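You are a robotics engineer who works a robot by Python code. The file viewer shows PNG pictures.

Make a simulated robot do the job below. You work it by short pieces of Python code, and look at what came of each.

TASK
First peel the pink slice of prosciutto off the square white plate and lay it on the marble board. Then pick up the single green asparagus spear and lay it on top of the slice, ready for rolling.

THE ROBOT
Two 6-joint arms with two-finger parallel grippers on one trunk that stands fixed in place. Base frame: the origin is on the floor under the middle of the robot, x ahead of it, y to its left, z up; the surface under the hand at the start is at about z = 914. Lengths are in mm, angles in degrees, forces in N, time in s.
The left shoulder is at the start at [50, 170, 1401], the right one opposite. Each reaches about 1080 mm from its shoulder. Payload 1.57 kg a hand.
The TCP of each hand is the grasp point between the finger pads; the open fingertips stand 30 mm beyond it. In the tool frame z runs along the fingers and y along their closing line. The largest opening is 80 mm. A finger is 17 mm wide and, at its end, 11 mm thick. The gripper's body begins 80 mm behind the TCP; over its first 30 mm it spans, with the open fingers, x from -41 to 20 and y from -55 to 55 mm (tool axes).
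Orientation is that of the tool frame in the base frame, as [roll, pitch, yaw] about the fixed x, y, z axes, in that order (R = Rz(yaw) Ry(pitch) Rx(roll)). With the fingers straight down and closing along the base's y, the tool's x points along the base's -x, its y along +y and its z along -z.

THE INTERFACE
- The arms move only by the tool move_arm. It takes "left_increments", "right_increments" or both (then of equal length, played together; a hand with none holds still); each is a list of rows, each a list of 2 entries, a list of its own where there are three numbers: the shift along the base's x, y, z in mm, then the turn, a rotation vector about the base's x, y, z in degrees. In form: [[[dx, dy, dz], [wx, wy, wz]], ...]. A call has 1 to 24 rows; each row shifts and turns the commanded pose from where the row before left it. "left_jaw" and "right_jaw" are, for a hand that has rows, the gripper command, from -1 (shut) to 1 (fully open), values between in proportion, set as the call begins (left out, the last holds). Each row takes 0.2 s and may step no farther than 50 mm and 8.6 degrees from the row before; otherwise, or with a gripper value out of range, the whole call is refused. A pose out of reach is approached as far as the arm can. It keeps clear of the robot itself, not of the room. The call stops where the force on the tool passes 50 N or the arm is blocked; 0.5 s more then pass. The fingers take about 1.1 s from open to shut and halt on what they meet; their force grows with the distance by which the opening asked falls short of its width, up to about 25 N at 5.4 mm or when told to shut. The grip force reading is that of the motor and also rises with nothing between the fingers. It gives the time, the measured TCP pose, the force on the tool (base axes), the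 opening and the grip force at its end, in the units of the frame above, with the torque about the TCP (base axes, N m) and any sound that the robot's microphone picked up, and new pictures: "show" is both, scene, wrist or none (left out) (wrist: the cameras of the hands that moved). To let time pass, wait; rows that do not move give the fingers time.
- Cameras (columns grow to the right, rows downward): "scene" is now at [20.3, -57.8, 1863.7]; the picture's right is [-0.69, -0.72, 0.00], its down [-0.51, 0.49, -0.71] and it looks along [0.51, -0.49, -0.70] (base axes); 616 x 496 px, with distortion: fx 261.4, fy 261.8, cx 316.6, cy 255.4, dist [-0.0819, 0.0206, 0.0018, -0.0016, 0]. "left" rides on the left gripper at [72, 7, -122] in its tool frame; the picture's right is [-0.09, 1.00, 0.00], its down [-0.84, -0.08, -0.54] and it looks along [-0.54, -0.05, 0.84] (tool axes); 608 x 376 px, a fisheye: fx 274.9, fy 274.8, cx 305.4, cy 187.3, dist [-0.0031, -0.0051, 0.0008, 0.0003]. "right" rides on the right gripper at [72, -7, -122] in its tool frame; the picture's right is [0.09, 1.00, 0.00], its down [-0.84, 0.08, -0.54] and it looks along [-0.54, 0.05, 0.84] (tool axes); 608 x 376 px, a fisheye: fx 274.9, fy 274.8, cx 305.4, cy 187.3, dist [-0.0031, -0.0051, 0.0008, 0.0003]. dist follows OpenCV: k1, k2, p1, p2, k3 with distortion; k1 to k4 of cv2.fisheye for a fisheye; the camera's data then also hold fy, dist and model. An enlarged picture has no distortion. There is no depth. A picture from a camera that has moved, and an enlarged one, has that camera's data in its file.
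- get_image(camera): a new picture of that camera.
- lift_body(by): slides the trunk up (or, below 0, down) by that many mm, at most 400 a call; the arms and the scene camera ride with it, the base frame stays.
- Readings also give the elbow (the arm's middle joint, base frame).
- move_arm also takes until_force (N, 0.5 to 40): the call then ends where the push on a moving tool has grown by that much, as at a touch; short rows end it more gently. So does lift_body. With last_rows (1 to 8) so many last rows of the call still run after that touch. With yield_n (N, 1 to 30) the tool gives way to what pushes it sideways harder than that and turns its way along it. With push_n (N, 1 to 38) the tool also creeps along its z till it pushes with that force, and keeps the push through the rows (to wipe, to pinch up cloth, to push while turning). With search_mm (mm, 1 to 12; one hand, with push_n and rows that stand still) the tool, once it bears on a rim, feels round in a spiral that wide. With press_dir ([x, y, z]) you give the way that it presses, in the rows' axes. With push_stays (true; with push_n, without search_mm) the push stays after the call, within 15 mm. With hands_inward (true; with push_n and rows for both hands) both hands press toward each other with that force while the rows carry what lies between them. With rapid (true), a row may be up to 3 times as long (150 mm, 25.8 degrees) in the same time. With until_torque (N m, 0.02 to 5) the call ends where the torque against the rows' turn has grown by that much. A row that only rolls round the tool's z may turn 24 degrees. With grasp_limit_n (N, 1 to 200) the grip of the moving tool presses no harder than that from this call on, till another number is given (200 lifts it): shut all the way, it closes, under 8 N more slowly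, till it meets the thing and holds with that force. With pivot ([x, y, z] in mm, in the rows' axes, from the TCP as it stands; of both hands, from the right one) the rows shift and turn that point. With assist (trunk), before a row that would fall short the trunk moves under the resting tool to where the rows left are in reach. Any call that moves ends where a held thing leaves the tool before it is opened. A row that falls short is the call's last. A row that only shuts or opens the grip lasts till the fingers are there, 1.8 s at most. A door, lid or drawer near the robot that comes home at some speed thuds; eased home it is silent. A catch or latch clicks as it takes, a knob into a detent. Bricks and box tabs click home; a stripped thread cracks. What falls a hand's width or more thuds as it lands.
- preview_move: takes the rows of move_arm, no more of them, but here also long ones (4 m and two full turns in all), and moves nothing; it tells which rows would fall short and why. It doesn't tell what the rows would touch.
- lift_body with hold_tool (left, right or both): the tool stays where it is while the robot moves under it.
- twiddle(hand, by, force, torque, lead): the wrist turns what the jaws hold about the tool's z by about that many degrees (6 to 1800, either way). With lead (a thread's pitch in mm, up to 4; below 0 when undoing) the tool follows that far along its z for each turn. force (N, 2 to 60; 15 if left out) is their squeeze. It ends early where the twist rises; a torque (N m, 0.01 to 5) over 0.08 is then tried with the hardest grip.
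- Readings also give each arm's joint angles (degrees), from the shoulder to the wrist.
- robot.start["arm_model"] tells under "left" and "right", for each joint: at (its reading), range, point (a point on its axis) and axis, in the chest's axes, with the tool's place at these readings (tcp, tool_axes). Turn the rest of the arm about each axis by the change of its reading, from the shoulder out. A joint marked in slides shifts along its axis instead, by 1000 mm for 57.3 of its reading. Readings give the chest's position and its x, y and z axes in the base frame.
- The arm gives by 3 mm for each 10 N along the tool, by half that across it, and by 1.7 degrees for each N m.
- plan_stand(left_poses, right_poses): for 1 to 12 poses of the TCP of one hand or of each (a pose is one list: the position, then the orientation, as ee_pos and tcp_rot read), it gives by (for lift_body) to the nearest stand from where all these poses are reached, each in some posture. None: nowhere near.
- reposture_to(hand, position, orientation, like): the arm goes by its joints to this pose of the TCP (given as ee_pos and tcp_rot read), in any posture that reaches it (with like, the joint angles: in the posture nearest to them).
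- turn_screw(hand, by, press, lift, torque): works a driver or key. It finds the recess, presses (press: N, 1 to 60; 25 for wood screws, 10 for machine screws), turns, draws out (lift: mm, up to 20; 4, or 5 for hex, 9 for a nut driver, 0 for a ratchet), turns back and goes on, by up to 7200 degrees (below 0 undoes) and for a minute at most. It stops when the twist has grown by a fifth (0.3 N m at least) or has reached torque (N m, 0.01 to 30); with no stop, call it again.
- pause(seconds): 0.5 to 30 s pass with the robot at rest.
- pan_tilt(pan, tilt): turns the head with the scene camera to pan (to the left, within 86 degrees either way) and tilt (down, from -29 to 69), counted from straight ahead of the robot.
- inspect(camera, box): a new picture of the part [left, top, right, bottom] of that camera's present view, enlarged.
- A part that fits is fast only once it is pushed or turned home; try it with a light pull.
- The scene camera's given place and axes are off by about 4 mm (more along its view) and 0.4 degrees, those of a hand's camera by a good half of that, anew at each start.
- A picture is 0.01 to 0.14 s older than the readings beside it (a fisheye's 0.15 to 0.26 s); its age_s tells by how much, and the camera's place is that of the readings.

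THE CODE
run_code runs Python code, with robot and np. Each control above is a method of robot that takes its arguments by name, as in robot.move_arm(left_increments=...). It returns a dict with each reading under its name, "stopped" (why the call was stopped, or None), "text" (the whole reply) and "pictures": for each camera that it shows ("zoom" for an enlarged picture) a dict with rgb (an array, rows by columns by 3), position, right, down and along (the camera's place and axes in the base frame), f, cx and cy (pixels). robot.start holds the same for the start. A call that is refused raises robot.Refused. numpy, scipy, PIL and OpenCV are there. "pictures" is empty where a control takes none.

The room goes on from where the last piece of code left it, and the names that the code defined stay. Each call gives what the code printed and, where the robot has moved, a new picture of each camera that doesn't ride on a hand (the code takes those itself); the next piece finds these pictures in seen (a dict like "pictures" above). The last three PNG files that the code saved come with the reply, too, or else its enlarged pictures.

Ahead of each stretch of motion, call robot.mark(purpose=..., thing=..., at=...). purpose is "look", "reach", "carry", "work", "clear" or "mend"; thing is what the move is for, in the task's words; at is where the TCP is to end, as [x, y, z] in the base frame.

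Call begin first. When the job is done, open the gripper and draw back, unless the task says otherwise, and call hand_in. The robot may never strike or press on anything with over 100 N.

Request:
begin()

```text
The code runs in /workdir/runs/start0.
time_s: 0.0
left_ee_pos: [791.9, 170.4, 1180.0]
left_tcp_rot: [-180.0, 0.0, -179.9]
left_wrist_force: [-0.2, -0.5, 0.7]
left_ft_torque: [-0.04, 0.04, 0.0]
left_finger_gap: 80.1
left_finger_force: 0.1
left_joint angles: [0.0, 0.0, 9.1, 10.5, 0.0, -90.0, 0.0]
left_elbow: [691.9, 171.1, 1400.6]
right_ee_pos: [418.7, -461.8, 1180.3]
right_tcp_rot: [-180.0, 0.0, -179.9]
right_wrist_force: [0.7, -0.1, -0.3]
right_ft_torque: [0.0, 0.0, -0.01]
right_finger_gap: 80.2
right_finger_force: 0.0
right_joint angles: [38.3, 0.0, 2.0, 2.0, 0.0, -90.0, -38.3]
right_elbow: [339.1, -398.6, 1400.3]
trunk travel left (down, up): [-906.0, 64.0]
chest position: [1.2, -1.1, 1400.2]
chest axes: [[1.0, 0.0, -0.0004], [0.0, 1.0, 0.0004], [0.0004, -0.0004, 1.0]]
head pan, tilt: [-43.8, 44.7]
at 0 s; pictures: scene
```

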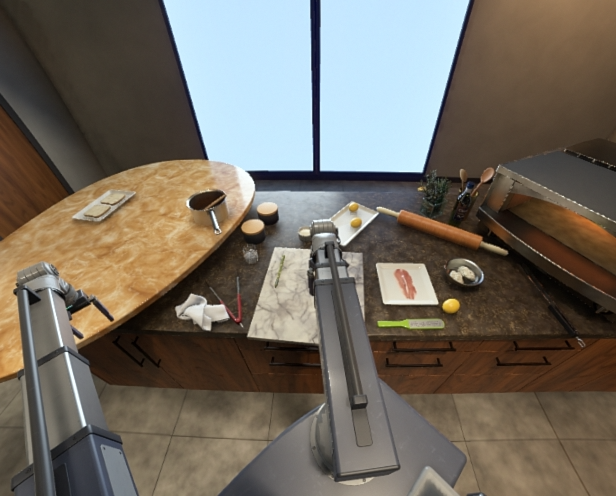

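```python
print(robot.start.keys())
print(robot.start['arm_model'])
from PIL import Image
r1=robot.inspect(camera='scene',box=[360,245,460,330])
r2=robot.inspect(camera='scene',box=[230,230,380,350])
r3=robot.get_image(camera='right')
print({k:v for k,v in r1['pictures']['zoom'].items() if k!='rgb'})
print({k:v for k,v in r3['pictures']['right'].items() if k!='rgb'})
Image.fromarray(r1['pictures']['zoom']['rgb']).save('a.png')
Image.fromarray(r2['pictures']['zoom']['rgb']).save('b.png')
Image.fromarray(r3['pictures']['right']['rgb']).save('c.png')
```

```text
dict_keys(['stopped', 'text', 'time_s', 'left_ee_pos', 'left_tcp_rot', 'left_wrist_force', 'left_ft_torque', 'left_finger_gap', 'left_finger_force', 'left_joint angles', 'left_elbow', 'right_ee_pos', 'right_tcp_rot', 'right_wrist_force', 'right_ft_torque', 'right_finger_gap', 'right_finger_force', 'right_joint angles', 'right_elbow', 'trunk travel left (down, up)', 'chest position', 'chest axes', 'head pan, tilt', 'pictures', 'arm_model'])
{'left': {'at': [0.0, 0.0, 9.1, 10.53, 0.0, -90.0, 0.0], 'range': [[-107.0, 107.0], [0.0, 0.0], [0.0, 14.0], [0.0, 14.0], [-164.0, 164.0], [-115.0, 115.0], [-172.0, 172.0]], 'point': [[49.4, 170.5, -109.4], [49.4, 170.6, 0.6], [488.2, 170.6, 0.8], [691.9, 170.6, 0.9], [691.9, 170.6, 0.9], [791.9, 170.6, 1.0], [792.0, 170.5, -64.0]], 'axis': [[-0.0004, 0.0004, 1.0], [0.0, 0.0, 0.0], [1.0, 0.0, 0.0005], [1.0, 0.0, 0.0005], [-1.0, 0.0, -0.0005], [0.0, -1.0, 0.0004], [-0.0004, 0.0004, 1.0]], 'slides': [False, False, True, True, False, False, False], 'tcp': [792.0, 170.5, -219.0], 'tool_axes': [[-1.0, 0.0, -0.0004], [0.0, 1.0, -0.0004], [0.0004, -0.0004, -1.0]]}, 'right': {'at': [38.3, 0.0, 2.0, 2.0, 0.0, -90.0, -38.3], 'range': [[-107.0, 107.0], [0.0, 0.0], [0.0, 14.0], [0.0, 14.0],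 [-164.0, 164.0], [-115.0, 115.0], [-172.0, 172.0]], 'point': [[49.4, -169.5, -109.2], [49.4, -169.4, 0.8], [296.5, -364.6, 1.0], [339.5, -398.6, 1.0], [339.5, -398.6, 1.0], [418.0, -460.6, 1.1], [418.0, -460.6, -63.9]], 'axis': [[0.0004, -0.0004, -1.0], [0.0, 0.0, 0.0], [0.7848, -0.6198, 0.0006], [0.7848, -0.6198, 0.0006], [0.7848, -0.6198, 0.0006], [-0.6198, -0.7848, 0.0001], [0.0004, -0.0004, -1.0]], 'slides': [False, False, True, True, False, False, False], 'tcp': [418.1, -460.7, -219.0], 'tool_axes': [[-1.0, -0.0001, -0.0004], [-0.0001, 1.0, -0.0004], [0.0004, -0.0004, -1.0]]}}
{'position': array([  20.3,  -57.8, 1863.7]), 'right': array([-0.6923, -0.7216,  0.    ]), 'down': array([-0.5075,  0.4868, -0.7109]), 'along': array([ 0.513 , -0.4922, -0.7033]), 'f': 1496.4, 'cx': -240.6, 'cy': 61.6, 'age_s': 0.042}
{'position': array([ 347.2, -467. , 1301.2]), 'right': array([-9.380e-02,  9.955e-01, -2.000e-04]), 'down': array([0.8372, 0.0789, 0.5412]), 'along': array([ 0.5389,  0.0506, -0.8408]), 'f': 274.9, 'cx': 305.4, 'cy': 187.3, 'fy': 274.8, 'dist': array([-0.0031, -0.0051,  0.0008,  0.0003]), 'model': 'fisheye', 'age_s': 0.245}
at 0 s; pictures: a.png, b.png, c.png
```

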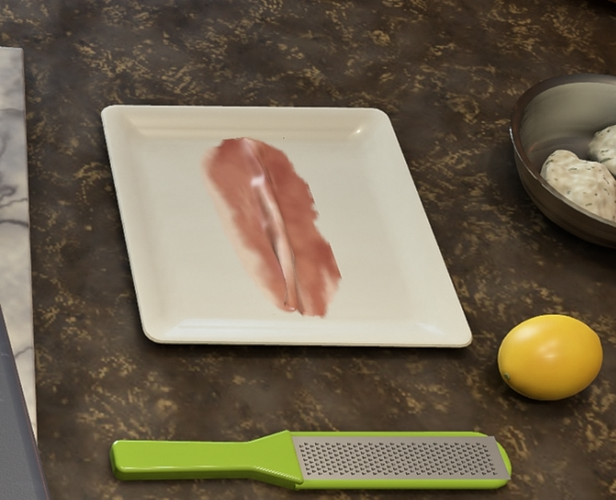

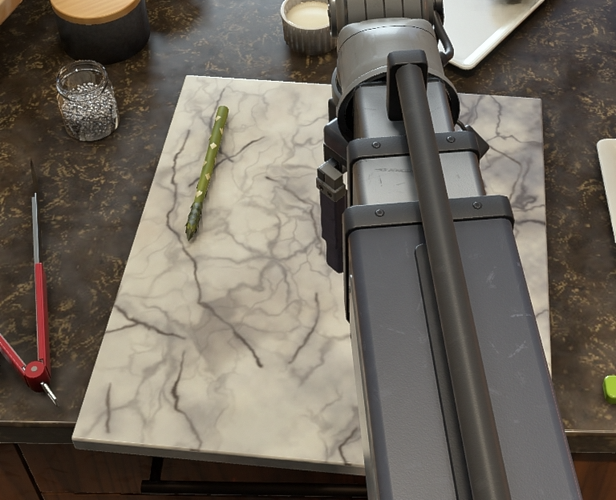

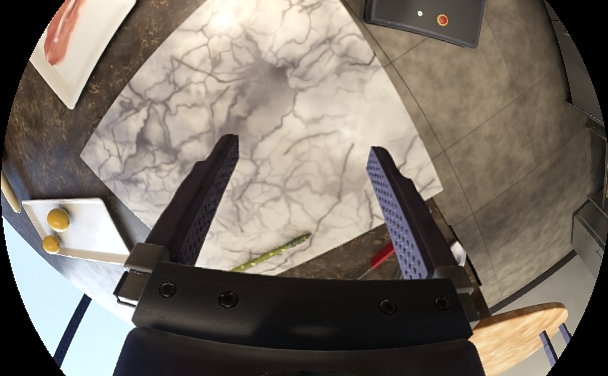

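```python
import cv2
def ray(p,u,v):
    f=p['f']; fy=p.get('fy',f)
    if 'dist' in p and p.get('dist') is not None:
        K=np.array([[f,0,p['cx']],[0,fy,p['cy']],[0,0,1.]])
        pt=np.array([[[u,v]]],float)
        if p.get('model')=='fisheye':
            x,y=cv2.fisheye.undistortPoints(pt,K,np.array(p['dist'],float))[0,0]
        else:
            x,y=cv2.undistortPoints(pt,K,np.array(p['dist'],float))[0,0]
    else:
        x,y=(u-p['cx'])/f,(v-p['cy'])/fy
    d=np.array(p['right'])*x+np.array(p['down'])*y+np.array(p['along'])
    return np.array(p['position'],float),d/np.linalg.norm(d)
def onz(p,u,v,z):
    o,d=ray(p,u,v); return o+d*(z-o[2])/d[2]
def proj(p,P):
    q=np.array(P,float)-np.array(p['position'])
    c=np.array([q@p['right'],q@p['down'],q@p['along']])
    f=p['f']; fy=p.get('fy',f)
    K=np.array([[f,0,p['cx']],[0,fy,p['cy']],[0,0,1.]])
    if p.get('dist') is not None:
        if p.get('model')=='fisheye':
            return cv2.fisheye.projectPoints(c.reshape(1,1,3),np.zeros(3),np.zeros(3),K,np.array(p['dist'],float))[0].ravel()
        return cv2.projectPoints(c.reshape(1,1,3),np.zeros(3),np.zeros(3),K,np.array(p['dist'],float))[0].ravel()
    return np.array([f*c[0]/c[2]+p['cx'],fy*c[1]/c[2]+p['cy']])
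def tri(rs):
    A=np.zeros((3,3));b=np.zeros(3)
    for o,d in rs:
        M=np.eye(3)-np.outer(d,d);A+=M;b+=M@o
    P=np.linalg.solve(A,b)
    return P,[float(np.linalg.norm(np.cross(P-o,d))) for o,d in rs]
np.set_printoptions(precision=1,suppress=True)
Z1=r1['pictures']['zoom'];Z2=r2['pictures']['zoom'];W0=r3['pictures']['right']
z3=robot.inspect(camera='right',box=[20,0,150,115])['pictures']['zoom']
z4=robot.inspect(camera='right',box=[215,205,335,295])['pictures']['zoom']
z5=robot.inspect(camera='scene',box=[382,263,428,305])['pictures']['zoom']
for n,z in zip('abc',(z3,z4,z5)):
    Image.fromarray(z['rgb']).save(n+'.png'); print(z['rgb'].shape,{k:v for k,v in z.items() if k!='rgb'})
for nm,a,b in [('far right',(541,98),(80,156)),('near left',(73,438),(443,190))]:
    print(nm,tri([ray(Z2,*a),ray(W0,*b)]))
for uv in [(186,75),(541,98),(73,438),(190,242),(222,107)]: print(uv,onz(Z2,*uv,914))
```

```text
(608, 608, 3) {'position': array([ 347.2, -467. , 1301.2]), 'right': array([-0.1,  1. , -0. ]), 'down': array([0.8, 0.1, 0.5]), 'along': array([ 0.5,  0.1, -0.8]), 'f': 330.4, 'cx': 708.4, 'cy': 708.4, 'age_s': 0.245}
(608, 608, 3) {'position': array([ 347.2, -467. , 1301.2]), 'right': array([-0.1,  1. , -0. ]), 'down': array([0.8, 0.1, 0.5]), 'along': array([ 0.5,  0.1, -0.8]), 'f': 1279.1, 'cx': 462.1, 'cy': -13.0, 'age_s': 0.245}
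(500, 616, 3) {'position': array([  20.3,  -57.8, 1863.7]), 'right': array([-0.7, -0.7,  0. ]), 'down': array([-0.5,  0.5, -0.7]), 'along': array([ 0.5, -0.5, -0.7]), 'f': 3062.7, 'cx': -742.9, 'cy': -89.2, 'age_s': 0.042}
far right (array([ 572.5, -925.4,  895.1]), [1.0681836497671022, 1.068183649766842])
near left (array([ 563.5, -205.7,  934.8]), [1.3293046845879277, 1.3293046845878012])
(186, 75) [ 912.6 -603.9  914. ]
(541, 98) [ 560.5 -907.9  914. ]
(73, 438) [ 574.1 -208.9  914. ]
(190, 242) [ 687.1 -437.7  914. ]
(222, 107) [ 832.6 -600.5  914. ]
at 0 s; pictures: a.png, b.png, c.png
```

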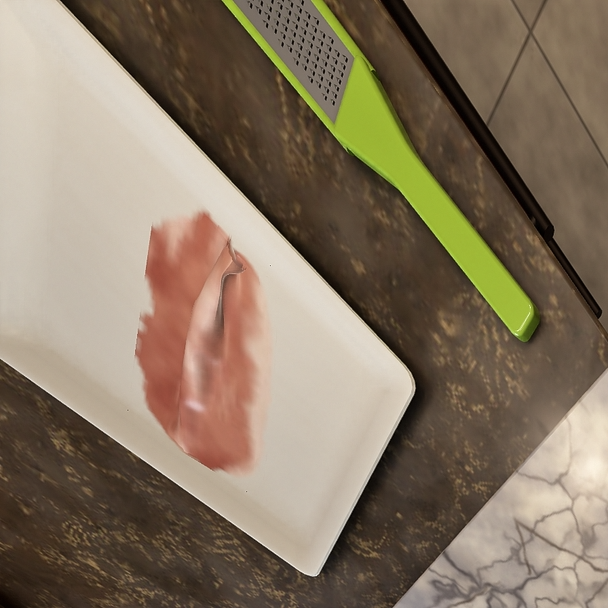

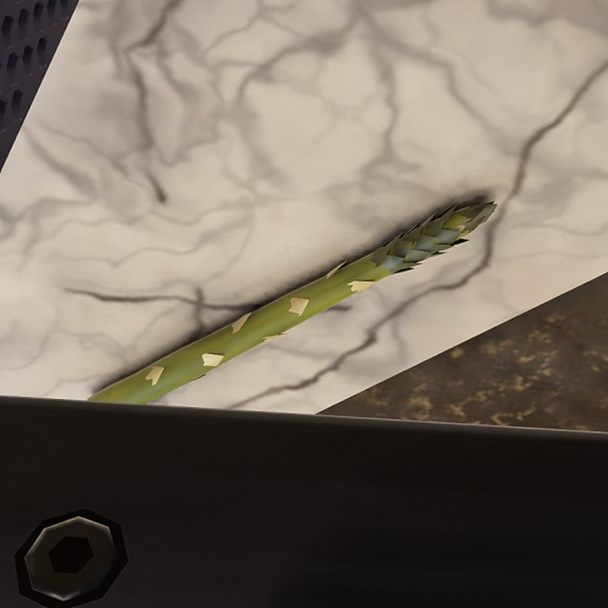

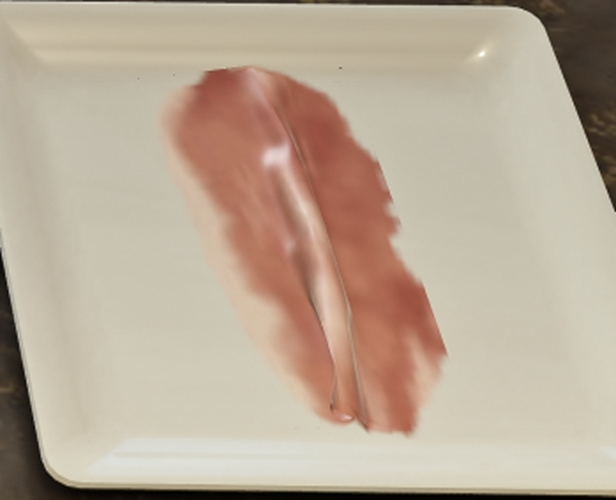

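```python
pairs={'plate near left':(ray(Z1,147,339),ray(z3,414,385)),
'plate far left':(ray(Z1,103,107),ray(z3,315,576)),
'ridge near end right foot':(ray(z5,369,430),ray(z3,229,237)),
'slice near right corner':(ray(z5,413,436),ray(z3,207,211)),
'slice right corner':(ray(z5,447,357),ray(z3,152,225)),
'slice notch':(ray(z5,393,238),ray(z3,151,311)),
'far ridge':(ray(z5,250,67),ray(z3,183,452)),
'dot1':(ray(z5,341,68),ray(z3,128,411)),
'dot2':(ray(z5,138,78),ray(z3,246,491)),
'asp tip':(ray(Z2,189,242),ray(z4,496,205))}
for k,v in pairs.items(): print(k,tri(v))
z6=robot.inspect(camera='right',box=[50,0,100,40])['pictures']['zoom']
z7=robot.inspect(camera='scene',box=[400,284,422,304])['pictures']['zoom']
L0=robot.get_image(camera='left')['pictures']['left']
for n,z in zip('abc',(z6,z7,L0)):
    Image.fromarray(z['rgb']).save(n+'.png')
```

```text
plate near left (array([ 291.8, -724.2,  917. ]), [0.9155426531304645, 0.9155426531303654])
plate far left (array([ 467. , -907.4,  904. ]), [1.8439812721843978, 1.8439812721844082])
ridge near end right foot (array([ 222.4, -830.5,  913.9]), [1.2923762449488985, 1.292376244949007])
slice near right corner (array([ 210.1, -842.8,  909.7]), [1.7901756270699156, 1.7901756270699358])
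slice right corner (array([ 220.8, -885.4,  910.4]), [1.0670920229616032, 1.0670920229617513])
slice notch (array([ 266.4, -921.2,  910.5]), [1.8802480524209735, 1.8802480524210936])
far ridge (array([ 359.2, -962.7,  909.3]), [0.13148823681925825, 0.1314882368193511])
dot1 (array([ 332.5, -990.5,  908.6]), [0.19035876431203283, 0.1903587643118085])
dot2 (array([ 386. , -918.4,  914.4]), [0.45912337322802965, 0.4591233732279929])
asp tip (array([ 665.5, -424. ,  948.2]), [1.4759153904688487, 1.4759153904691142])
at 0 s; pictures: a.png, b.png, c.png
```

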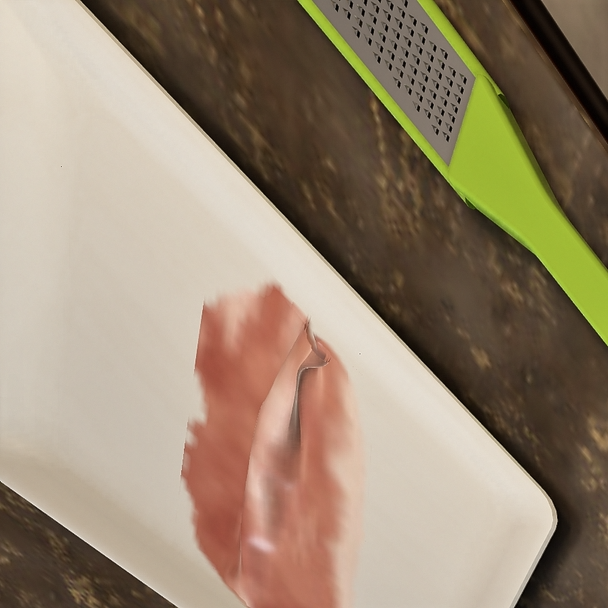

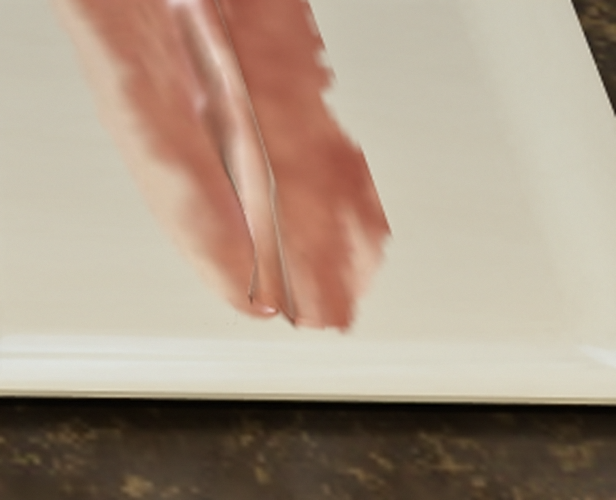

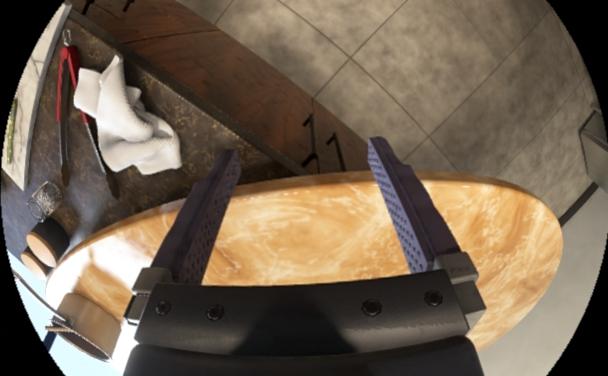

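```python
z8=robot.inspect(camera='left',box=[0,90,70,200])['pictures']['zoom']
z9=robot.inspect(camera='scene',box=[258,244,304,294])['pictures']['zoom']
z10=robot.inspect(camera='left',box=[30,0,100,70])['pictures']['zoom']
for n,z in zip('abc',(z8,z9,z10)):
    Image.fromarray(z['rgb']).save(n+'.png')
```

```text
at 0 s; pictures: a.png, b.png, c.png
```

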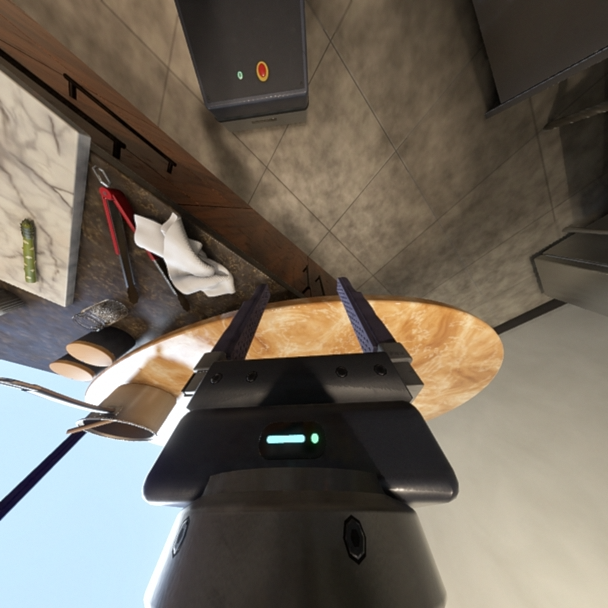

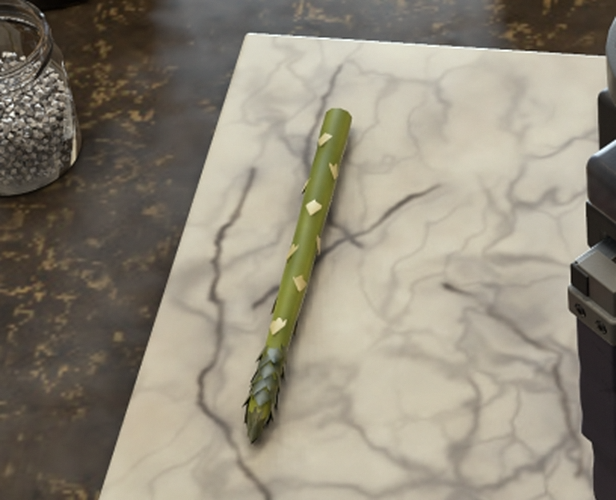

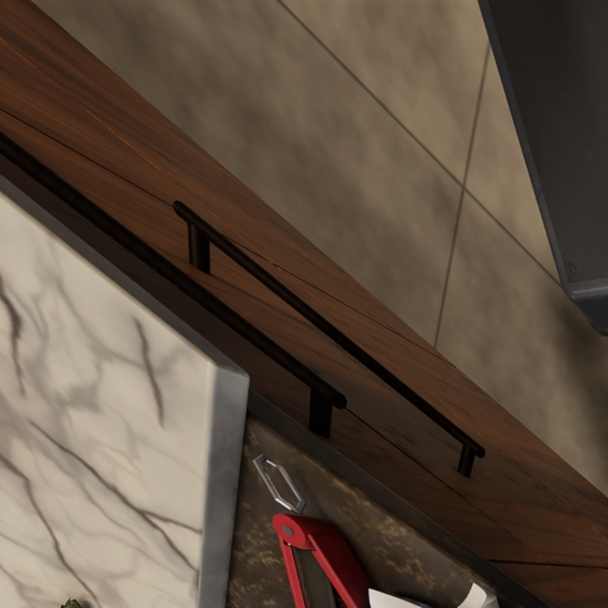

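```python
print('corner top',tri([ray(Z2,73,438),ray(W0,443,190),ray(z10,217,365)]))
P,_=tri([ray(Z2,73,438),ray(W0,443,190),ray(z10,217,365)])
o,d=ray(z10,248,377); t=((P-o)[:2]@d[:2])/(d[:2]@d[:2]); print('corner bottom',o+t*d)
print('far corner',tri([ray(z9,247,34),ray(z8,66,305)]))
print('tip',tri([ray(z9,252,443),ray(z4,496,205),ray(z8,28,222)]))
print('butt',tri([ray(z9,339,110),ray(z8,31,283)]))
for uv in [(250,67),(300,200),(330,300),(340,400),(160,120),(447,357),(260,330),(413,436),(380,170)]: print(uv,onz(z5,*uv,912))
for uv in [(103,107),(385,108),(471,345),(147,340)]: print(uv,onz(Z1,*uv,921))
```

```text
corner top (array([ 566.2, -205. ,  931.3]), [2.2817478794321127, 1.9123898743973715, 1.5910382571703734])
corner bottom [ 568.2 -205.8  915.2]
far corner (array([ 897.2, -595.3,  927.6]), [0.7951543719272717, 0.7951543719274737])
tip (array([ 677.2, -426.8,  939.5]), [4.974533723612795, 3.833410061774027, 6.528493365984909])
butt (array([ 813.3, -589.8,  939.3]), [2.3466977617557583, 2.3466977617552462])
(250, 67) [ 358.3 -960.3  912. ]
(300, 200) [ 303.6 -912.6  912. ]
(330, 300) [ 267.3 -877.   912. ]
(340, 400) [ 238.4 -837.9  912. ]
(160, 120) [ 367.4 -908.   912. ]
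(447, 357) [ 220.9 -885.4  912. ]
(260, 330) [ 278.1 -844.6  912. ]
(413, 436) [ 210.2 -843.3  912. ]
(380, 170) [ 289.8 -949.8  912. ]
(103, 107) [ 460.7 -894.2  921. ]
(385, 108) [  290.4 -1070.    921. ]
(471, 345) [ 118.9 -893.9  921. ]
(147, 340) [ 290.2 -721.8  921. ]
at 0 s; pictures: none, as the robot has not moved
```

```python
r=robot.preview_move(right_increments=[[[-180,-370,0],[0,0,-45]],[[0,0,-50],[0,0,0]],[[0,0,-80],[0,0,0]],[[0,0,-100],[0,0,0]]])
print(r['text'])
print(robot.plan_stand(right_poses=[[240,-835,1050,-180,0,135]])['text'])
print(robot.plan_stand(right_poses=[[240,-835,950,-180,0,135]])['text'])
print(robot.plan_stand(right_poses=[[240,-835,950,-180,0,135],[240,-835,1150,-180,0,135]])['text'])
za=robot.inspect(camera='scene',box=[160,160,280,260])['pictures']['zoom']
zb=robot.inspect(camera='scene',box=[0,220,200,400])['pictures']['zoom']
zc=robot.inspect(camera='left',box=[60,150,400,370])['pictures']['zoom']
for n,z in zip('abc',(za,zb,zc)):
    Image.fromarray(z['rgb']).save(n+'.png')
```

```text
right hand would fall short: row 2, 3, 4 (row 2: the arm can't take that pose from this posture; short by 51.0 mm and 0.0 degrees; no clear posture reaches the last pose from here; with assist the robot looks for a place from which the rows are in reach)
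by: None
by: None
by: None
at 0 s; pictures: scene, a.png, b.png, c.png
```

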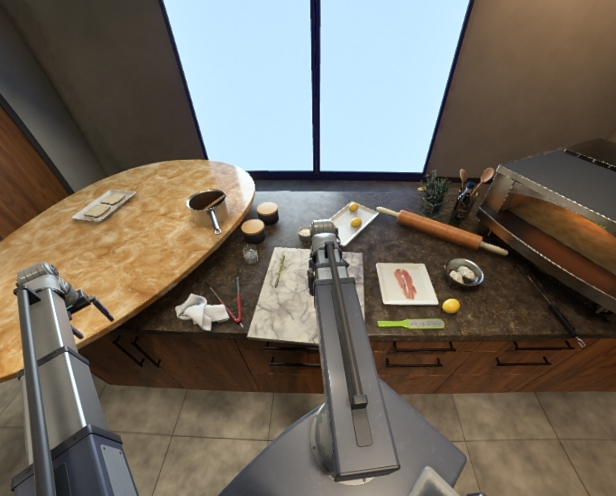

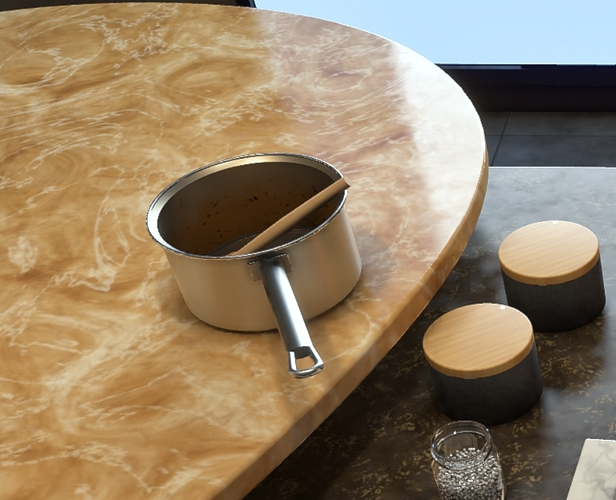

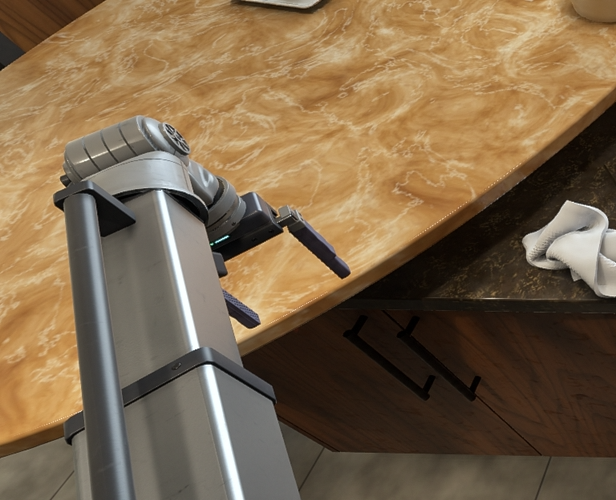

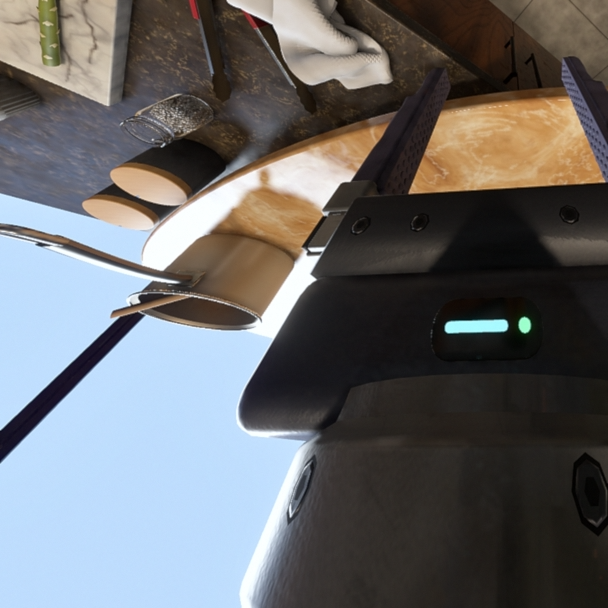

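```python
for z in (1000,1040,1060,1080):
    print(z)
    print(' scene',[onz(zb,*uv,z)[:2] for uv in [(0,447),(80,413),(245,342),(350,285),(450,218),(520,168),(610,88)]])
    print(' left ',[onz(L0,*uv,z)[:2] for uv in [(480,190),(420,181),(350,178),(300,180),(250,188),(170,207),(100,238)]])
for z in (1180,1100,1080,980,960):
    print(z,robot.plan_stand(right_poses=[[240,-835,z,-180,0,135]])['text'])
print(robot.preview_move(right_increments=[[[0,0,-5],[0,0,0]]])['text'])
print(robot.preview_move(right_increments=[[[0,0,-15],[0,0,0]]])['text'])
print(robot.preview_move(right_increments=[[[0,0,-15],[0,0,0]]],left_increments=[[[0,0,-15],[0,0,0]]])['text'])
```

```text
1000
 scene [array([968.1, 521.9]), array([953.7, 449.8]), array([922. , 283.9]), array([919.9, 158.9]), array([942.2,  15. ]), array([ 966.8, -104. ]), array([1042.4, -302.8])]
 left  [array([942.5, 423.5]), array([917.4, 314.9]), array([904.4, 216.7]), array([901.7, 152.4]), array([907.9,  85.1]), array([930.1, -47.5]), array([ 994.1, -250.2])]
1040
 scene [array([924.2, 495.1]), array([910.5, 426.3]), array([880.3, 268.1]), array([878.3, 148.9]), array([899.5,  11.6]), array([ 923. , -101.9]), array([ 995. , -291.5])]
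 left  [array([912.9, 390.6]), array([891.2, 296.5]), array([879.9, 211.3]), array([877.6, 155.5]), array([882.9,  97.2]), array([902.2, -17.8]), array([ 957.7, -193.6])]
1060
 scene [array([902.3, 481.7]), array([888.8, 414.6]), array([859.4, 260.1]), array([857.4, 143.9]), array([878.2,   9.9]), array([ 901.1, -100.8]), array([ 971.4, -285.8])]
 left  [array([898.1, 374.2]), array([878.1, 287.3]), array([867.7, 208.6]), array([865.5, 157.1]), array([870.4, 103.2]), array([888.2,  -2.9]), array([ 939.5, -165.3])]
1080
 scene [array([880.3, 468.2]), array([867.2, 402.8]), array([838.5, 252.2]), array([836.6, 138.8]), array([856.8,   8.2]), array([879.2, -99.8]), array([ 947.7, -280.2])]
 left  [array([883.4, 357.8]), array([864.9, 278. ]), array([855.4, 205.9]), array([853.4, 158.7]), array([857.9, 109.3]), array([874.3,  11.9]), array([ 921.3, -137. ])]
1180 by: 0.0
1100 by: None
1080 by: -100.0
980 by: -200.0
960 by: None
right hand would fall short: row 1 (row 1: the arm can't take that pose from this posture; short by 5.0 mm and 0.0 degrees; no clear posture reaches the last pose from here; with assist the robot looks for a place from which the rows are in reach)
right hand would fall short: row 1 (row 1: the arm can't take that pose from this posture; short by 15.0 mm and 0.0 degrees; no clear posture reaches the last pose from here; with assist the robot looks for a place from which the rows are in reach)
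left hand would fall short: row 1 (row 1: the arm can't take that pose from this posture; short by 15.0 mm and 0.0 degrees; no clear posture reaches the last pose from here; with assist the robot looks for a place from which the rows are in reach)
right hand would fall short: row 1 (row 1: the arm can't take that pose from this posture; short by 15.0 mm and 0.0 degrees; no clear posture reaches the last pose from here; with assist the robot looks for a place from which the rows are in reach)
at 0 s; pictures: scene
```

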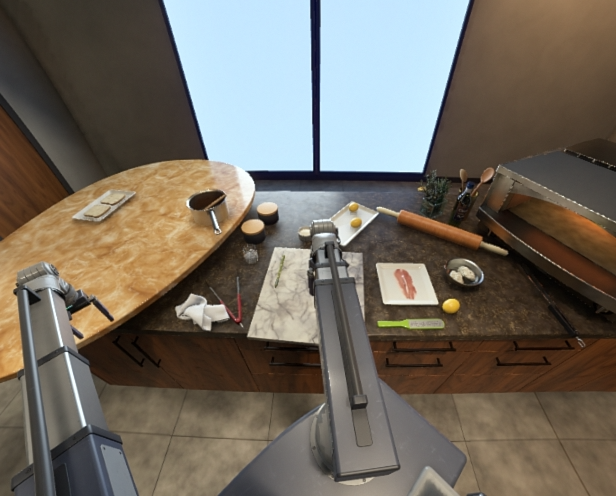

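```python
from scipy.spatial.transform import Rotation as Rot
S=dict(robot.start)
def upd(r,show=True):
    global S
    S=r
    if show: print('t',r['time_s'],'pos',r['right_ee_pos'],'rot',r['right_tcp_rot'],'F',r['right_wrist_force'],'gap',r['right_finger_gap'],'gf',r['right_finger_force'],'stop',r['stopped'],'| LF',r['left_wrist_force'],'J',r['right_joint angles'])
    return r
def ease(n):
    t=np.linspace(0,1,n+1); return np.diff(t*t*(3-2*t))
def rows_by(d,w=(0,0,0),n=None,step=45,ast=8):
    d=np.array(d,float);w=np.array(w,float)
    if n is None: n=max(2,int(np.ceil(1.5*max(np.linalg.norm(d)/step,np.linalg.norm(w)/ast))))
    return [[(d*k).tolist(),(w*k).tolist()] for k in ease(n)]
def save(*ps):
    for n,z in zip('abc',ps): Image.fromarray(z['rgb'] if isinstance(z,dict) else z).save(n+'.png')
def zoom(cam,box): return robot.inspect(camera=cam,box=[int(b) for b in box])['pictures']['zoom']
def img(cam): return robot.get_image(camera=cam)['pictures'][cam]
robot.mark(purpose='reach',thing='pink slice of prosciutto',at=[248,-847,950])
p=np.array(S['right_ee_pos'])
upd(robot.move_arm(right_increments=rows_by([248-p[0],-847-p[1],0],[0,0,-47]),right_jaw=0.1))
W1=img('right')
c=proj(W1,[290,-890,918]);print(c)
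A1=zoom('right',[c[0]-70,max(0,c[1]-70),c[0]+70,c[1]+70])
save(W1,A1)
```

```text
t 3.1 pos [298.1, -735.0, 1180.1] rot [-179.9, -0.2, 146.5] F [0.6, 0.4, 0.3] gap 44.0 gf 0.1 stop None | LF [0.3, -0.4, -0.2] J [66.2, 0.0, 6.2, 6.2, -0.2, -90.1, -32.7]
[213.8 127.8]
at 3 s; pictures: scene, a.png, b.png
```

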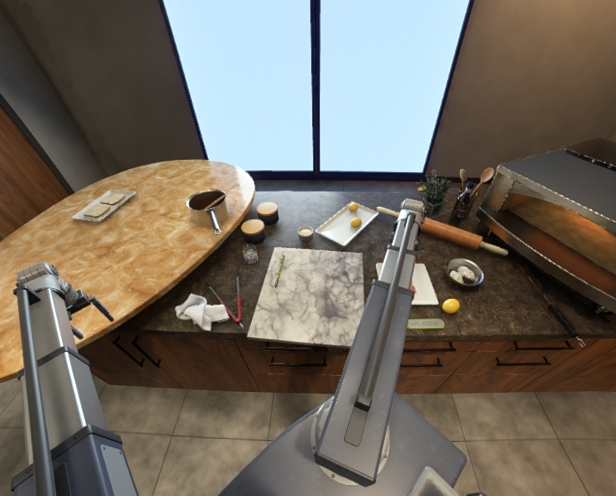

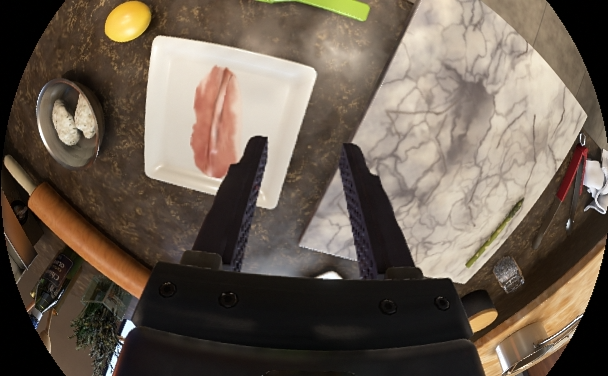

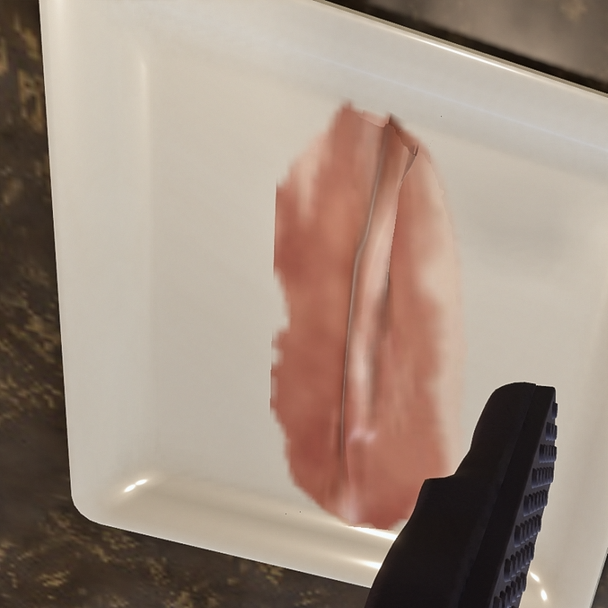

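```python
print(S['text'])
print(len(rows_by([248-p[0],-847-p[1],0],[0,0,-47])))
r=robot.get_image(camera='right'); print(r['text'])
```

```text
time_s: 3.1
left_ee_pos: [791.5, 170.2, 1180.2]
left_tcp_rot: [179.9, 0.0, -179.9]
left_wrist_force: [0.3, -0.4, -0.2]
left_ft_torque: [0.03, 0.03, 0.03]
left_finger_gap: 80.1
left_finger_force: 0.1
left_joint angles: [0.0, 0.0, 9.1, 10.5, 0.0, -90.0, 0.0]
left_elbow: [691.9, 171.4, 1401.4]
right_ee_pos: [298.1, -735.0, 1180.1]
right_tcp_rot: [-179.9, -0.2, 146.5]
right_wrist_force: [0.6, 0.4, 0.3]
right_ft_torque: [-0.01, 0.02, -0.03]
right_finger_gap: 44.0
right_finger_force: 0.1
right_joint angles: [66.2, 0.0, 6.2, 6.2, -0.2, -90.1, -32.7]
right_elbow: [261.1, -643.0, 1403.6]
right hand out of reach, approached as far as the arm can: row 10 (row 10: the arm can't take that pose from this posture; short by 10.0 mm and 1.0 degrees)
right joints allow a turn about the tool's z of: [200.0, -140.0]
trunk travel left (down, up): [-906.0, 64.0]
chest position: [1.0, -1.5, 1400.2]
chest axes: [[1.0, -0.0001, -0.0003], [0.0001, 1.0, 0.0007], [0.0003, -0.0007, 1.0]]
head pan, tilt: [-43.8, 44.7]
15
taken
at 3 s; pictures: none, as the robot has not moved
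```

```python
p=np.array(S['right_ee_pos'])
for dz in (-4,-3,-2,-1,0,1,2,3,4,6):
    print(dz,robot.preview_move(right_increments=rows_by([248-p[0],-847-p[1],dz],[0,0,-13.5]))['text'][:200])
for dz in (-4,-3,-2,-1,0,1,2,3,4,6):
    print('still',dz,robot.preview_move(right_increments=[[[0,0,dz],[0,0,0]]])['text'][:160])
```

```text
-4 every row is in reach
-3 every row is in reach
-2 every row is in reach
-1 right hand would fall short: row 2 (row 2: the arm can't take that pose from this posture; short by 11.0 mm and 1.0 degrees; no clear posture reaches the last pose from here; with assist the robot loo
0 right hand would fall short: row 2 (row 2: the arm can't take that pose from this posture; short by 21.0 mm and 2.0 degrees; no clear posture reaches the last pose from here; with assist the robot loo
1 right hand would fall short: row 2 (row 2: the arm can't take that pose from this posture; short by 31.0 mm and 3.0 degrees; no clear posture reaches the last pose from here; with assist the robot loo
2 right hand would fall short: row 2 (row 2: the arm can't take that pose from this posture; short by 31.0 mm and 3.0 degrees; no clear posture reaches the last pose from here; with assist the robot loo
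3 right hand would fall short: row 2 (row 2: the arm can't take that pose from this posture; short by 31.0 mm and 3.0 degrees; no clear posture reaches the last pose from here; it does with the tool tur
4 right hand would fall short: row 1, 4 (row 1: the arm can't take that pose from this posture; short by 7.0 mm and 1.0 degrees; no clear posture reaches the last pose from here; it does with the tool t
6 right hand would fall short: row 1, 3 (row 1: the arm can't take that pose from this posture; short by 7.0 mm and 1.0 degrees; no clear posture reaches the last pose from here; with assist the robot l
still -4 every row is in reach
still -3 every row is in reach
still -2 every row is in reach
still -1 every row is in reach
still 0 every row is in reach
still 1 right hand would fall short: row 1 (row 1: the arm can't take that pose from this posture; short by 3.0 mm and 0.0 degrees; no clear posture reaches the last po
still 2 right hand would fall short: row 1 (row 1: the arm can't take that pose from this posture; short by 4.0 mm and 0.0 degrees; no clear posture reaches the last po
still 3 right hand would fall short: row 1 (row 1: the arm can't take that pose from this posture; short by 5.0 mm and 0.0 degrees; no clear posture reaches the last po
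still 4 right hand would fall short: row 1 (row 1: the arm can't take that pose from this posture; short by 6.0 mm and 0.0 degrees; no clear posture reaches the last po
still 6 right hand would fall short: row 1 (row 1: the arm can't take that pose from this posture; short by 8.0 mm and 0.0 degrees; no clear posture reaches the last po
at 3 s; pictures: scene
```

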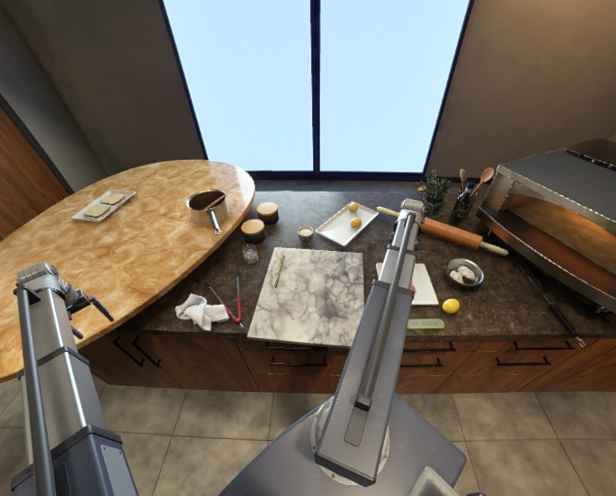

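```python
print('dot1',tri([ray(z5,341,68),ray(z3,128,411),ray(A1,287,513)]))
print('near right corner',tri([ray(z5,413,436),ray(z3,207,211),ray(A1,349,101)]))
print('right corner',tri([ray(z5,447,357),ray(z3,152,225),ray(A1,276,183)]))
print('ridge foot',tri([ray(z5,369,430),ray(z3,229,237),ray(A1,390,114)]))
print('ridge top near',tri([ray(z7,250,300),ray(z6,329,362),ray(A1,417,148)]))
print('dot3',tri([ray(z6,360,353),ray(A1,441,116)]))
A2=zoom('right',[195,58,245,108])
A3=zoom('right',[450,185,540,275])
save(A2,A3)
def ok(rows,**k): return 'every row is in reach' in robot.preview_move(right_increments=rows,**k)['text']
def adj(rows,a,b):
    rows=[[list(r[0]),list(r[1])] for r in rows]
    L=np.array([np.linalg.norm(r[0][:2])+1e-9 for r in rows]);L/=L.sum()
    rows[0][0][2]+=a
    for r,l in zip(rows,L): r[0][2]+=(b-a)*l
    return rows
def fit(rows,rng=4):
    good0=[a for a in np.arange(-4,4.1,0.5) if ok([[[0,0,float(a)],[0,0,0]]])]
    a=float(np.mean(good0))
    good=[b for b in np.arange(a-rng,a+rng+.1,0.5) if ok(adj(rows,a,float(b)))]
    print('fit a',a,'b',good)
    assert good
    return adj(rows,a,float(np.mean(good)))
import time;t0=time.time()
rows=fit(rows_by([248-p[0],-847-p[1],0],[0,0,-13.5]));print(time.time()-t0)
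```

```text
dot1 (array([ 332.3, -971. ,  924.1]), [6.198890493992346, 1.156555739809858, 5.188795892293768])
near right corner (array([ 211.3, -834.5,  917.5]), [4.137189872316271, 1.7421569884468628, 2.6618192969908763])
right corner (array([ 221.3, -878.5,  916.2]), [2.871240868862376, 1.3299123520085154, 2.0191500798533752])
ridge foot (array([ 223. , -822.1,  921.9]), [3.4998998355504733, 1.974024054764374, 2.2940626985992907])
ridge top near (array([ 237.7, -820.2,  922.2]), [3.243405287754727, 2.1983100822660315, 2.182187474629401])
dot3 (array([ 233.2, -804.9,  917.1]), [0.36228177956049157, 0.36228177956053126])
fit a -1.75 b [np.float64(-4.75), np.float64(-4.25), np.float64(-3.75), np.float64(-3.25), np.float64(-2.75), np.float64(-2.25), np.float64(-1.75), np.float64(-1.25), np.float64(-0.75), np.float64(-0.25)]
2.3186330795288086
at 3 s; pictures: scene, a.png, b.png
```

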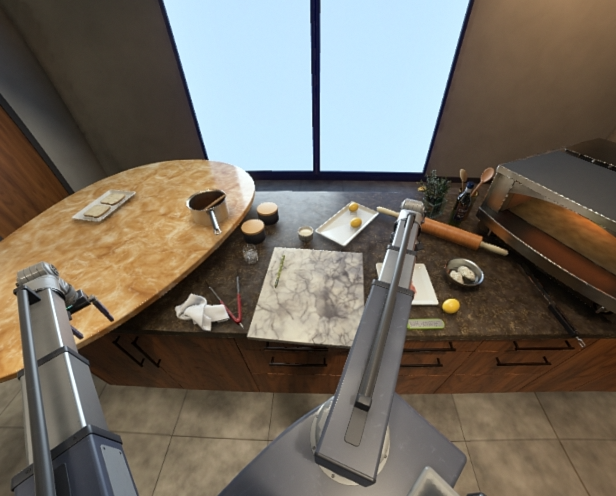

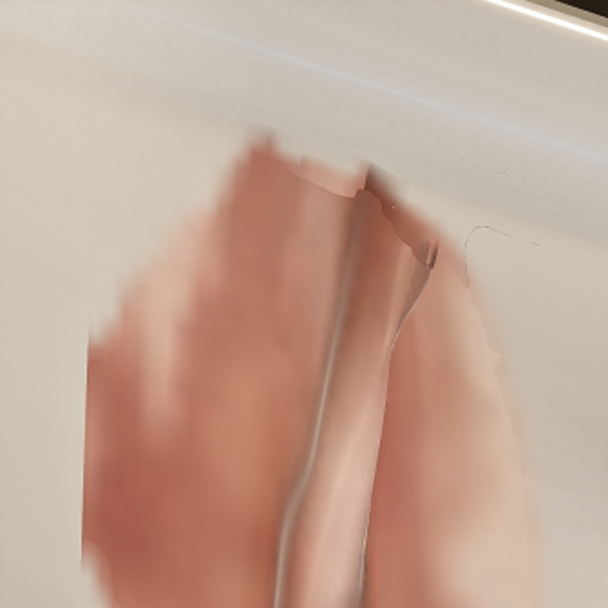

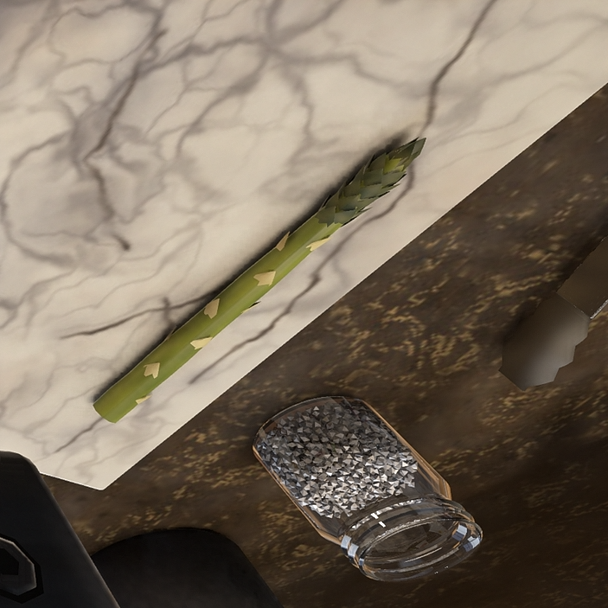

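```python
for uv in [(395,225),(360,340),(335,470),(320,590)]: print(uv,onz(A2,*uv,922))
print('asp tip',tri([ray(z4,496,205),ray(A3,425,138)]),'scale',tri([ray(z4,154,375),ray(A3,151,370)]),'vein',tri([ray(z4,162,201),ray(A3,127,248)]))
g=onz(A2,355,365,922);print(g)
robot.mark(purpose='reach',thing='pink slice of prosciutto',at=[g[0],g[1],948])
rows=fit(rows_by([g[0]-p[0],g[1]-p[1],0],[0,0,-14.5]))
upd(robot.move_arm(right_increments=rows))
W2=img('right');c=proj(W2,[270,-865,918]);B1=zoom('right',[c[0]-50,c[1]-50,c[0]+50,c[1]+50])
upd(robot.lift_body(by=-170))
W3=img('right');c=proj(W3,[260,-855,918]);B2=zoom('right',[c[0]-70,c[1]-70,c[0]+70,c[1]+70])
save(B1,W3,B2)
```

```text
(395, 225) [ 231.9 -821.3  922. ]
(360, 340) [ 242.6 -836.4  922. ]
(335, 470) [ 256.6 -852.4  922. ]
(320, 590) [ 270.8 -866.8  922. ]
asp tip (array([ 674.8, -423.4,  940.3]), [0.16051664686234207, 0.1605166468626313]) scale (array([ 780.8, -554.9,  941.5]), [0.11317126641238494, 0.11317126641228879]) vein (array([ 692.4, -550.6,  931.7]), [0.05569901906501925, 0.055699019065060994])
[ 245.2 -839.4  922. ]
fit a -1.75 b [np.float64(-5.25), np.float64(-4.75), np.float64(-4.25), np.float64(-3.75), np.float64(-3.25), np.float64(-2.75), np.float64(-2.25), np.float64(-1.75), np.float64(-1.25), np.float64(-0.75)]
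t 4.5 pos [243.4, -841.9, 1179.3] rot [179.8, 0.2, 131.9] F [0.1, 0.3, 0.8] gap 44.0 gf 0.1 stop None | LF [0.1, 0.1, 0.3] J [74.0, 0.0, 8.5, 8.5, 0.2, -90.0, -25.9]
t 7.0 pos [244.3, -841.1, 1009.2] rot [179.9, 0.2, 131.9] F [0.7, 0.7, -0.9] gap 44.0 gf 0.1 stop None | LF [0.5, 0.3, 1.0] J [73.9, 0.0, 8.5, 8.5, 0.2, -89.9, -25.9]
at 7 s; pictures: scene, a.png, b.png, c.png
```

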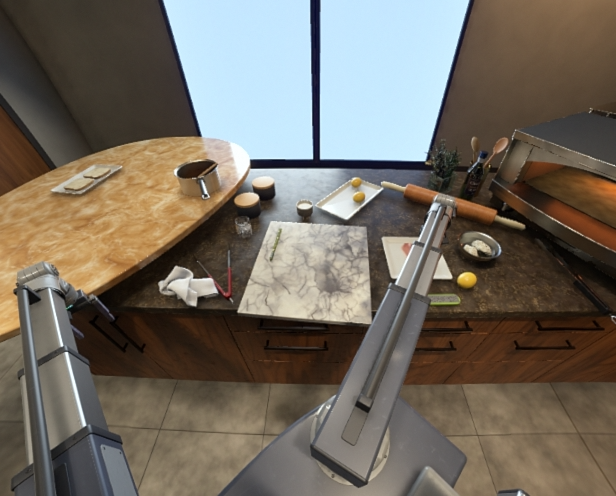

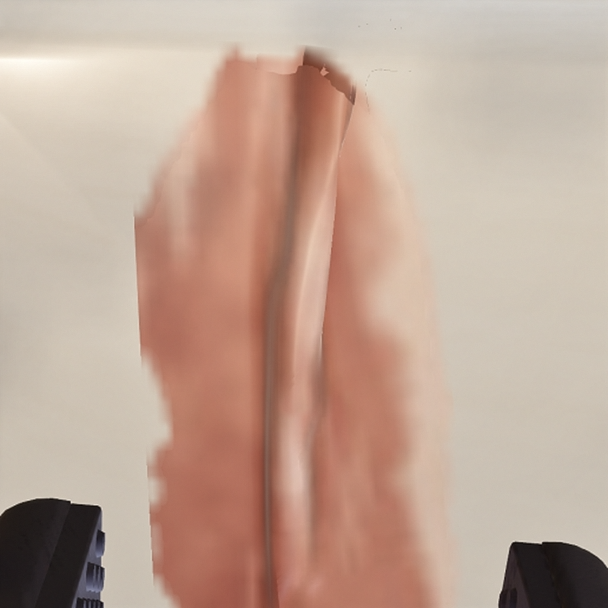

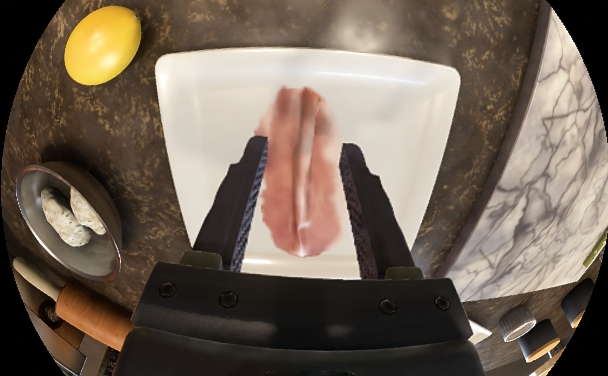

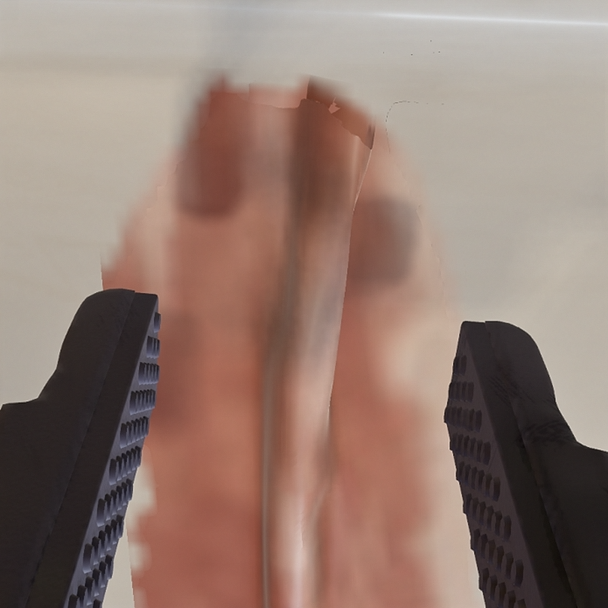

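```python
print('foot',tri([ray(A2,369,162),ray(B1,305,47),ray(B2,308,76)]))
print('top',tri([ray(A2,431,267),ray(B1,353,104),ray(B2,372,149)]))
print('corner',tri([ray(A2,478,226),ray(B1,376,70),ray(B2,397,101)]))
print('top2',tri([ray(A2,364,190),ray(B1,303,66),ray(B2,304,99)]))
def Rtool(s=None):
    s=s or S; return Rot.from_euler('xyz',s['right_tcp_rot'],degrees=True).as_matrix()
def foot(pic,xy,z,gap,R=None,col=(0,255,0),im=None):
    R=Rtool() if R is None else R
    im=pic['rgb'].copy() if im is None else im
    C=np.array([xy[0],xy[1],z])
    for s in (-1,1):
        pts=[proj(pic,C+R[:,0]*a+R[:,1]*s*(gap/2+b)) for a,b in ((-8.5,0),(8.5,0),(8.5,11),(-8.5,11))]
        cv2.polylines(im,[np.int32(pts)],True,col,1)
    cv2.circle(im,tuple(np.int32(proj(pic,C))),3,col,-1)
    return im
im=foot(B2,S['right_ee_pos'],917,44); im=foot(B2,S['right_ee_pos'],917,28,col=(0,0,255),im=im)
save(im,img('left'),zoom('scene',[30,240,170,350]))
```

```text
foot (array([ 223. , -820.8,  917.9]), [0.21695339375814232, 0.5215426302810081, 0.5505968141185846])
top (array([ 239.4, -820. ,  923.7]), [0.4684767052263818, 1.0136266211410911, 0.9449477115281978])
corner (array([ 238. , -811.8,  916.6]), [0.14066479829257178, 0.5727421384686671, 0.4722446256965762])
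top2 (array([ 225.6, -824.1,  917.4]), [0.20128861058504757, 0.47034076761352756, 0.4918703123336059])
at 7 s; pictures: a.png, b.png, c.png
```

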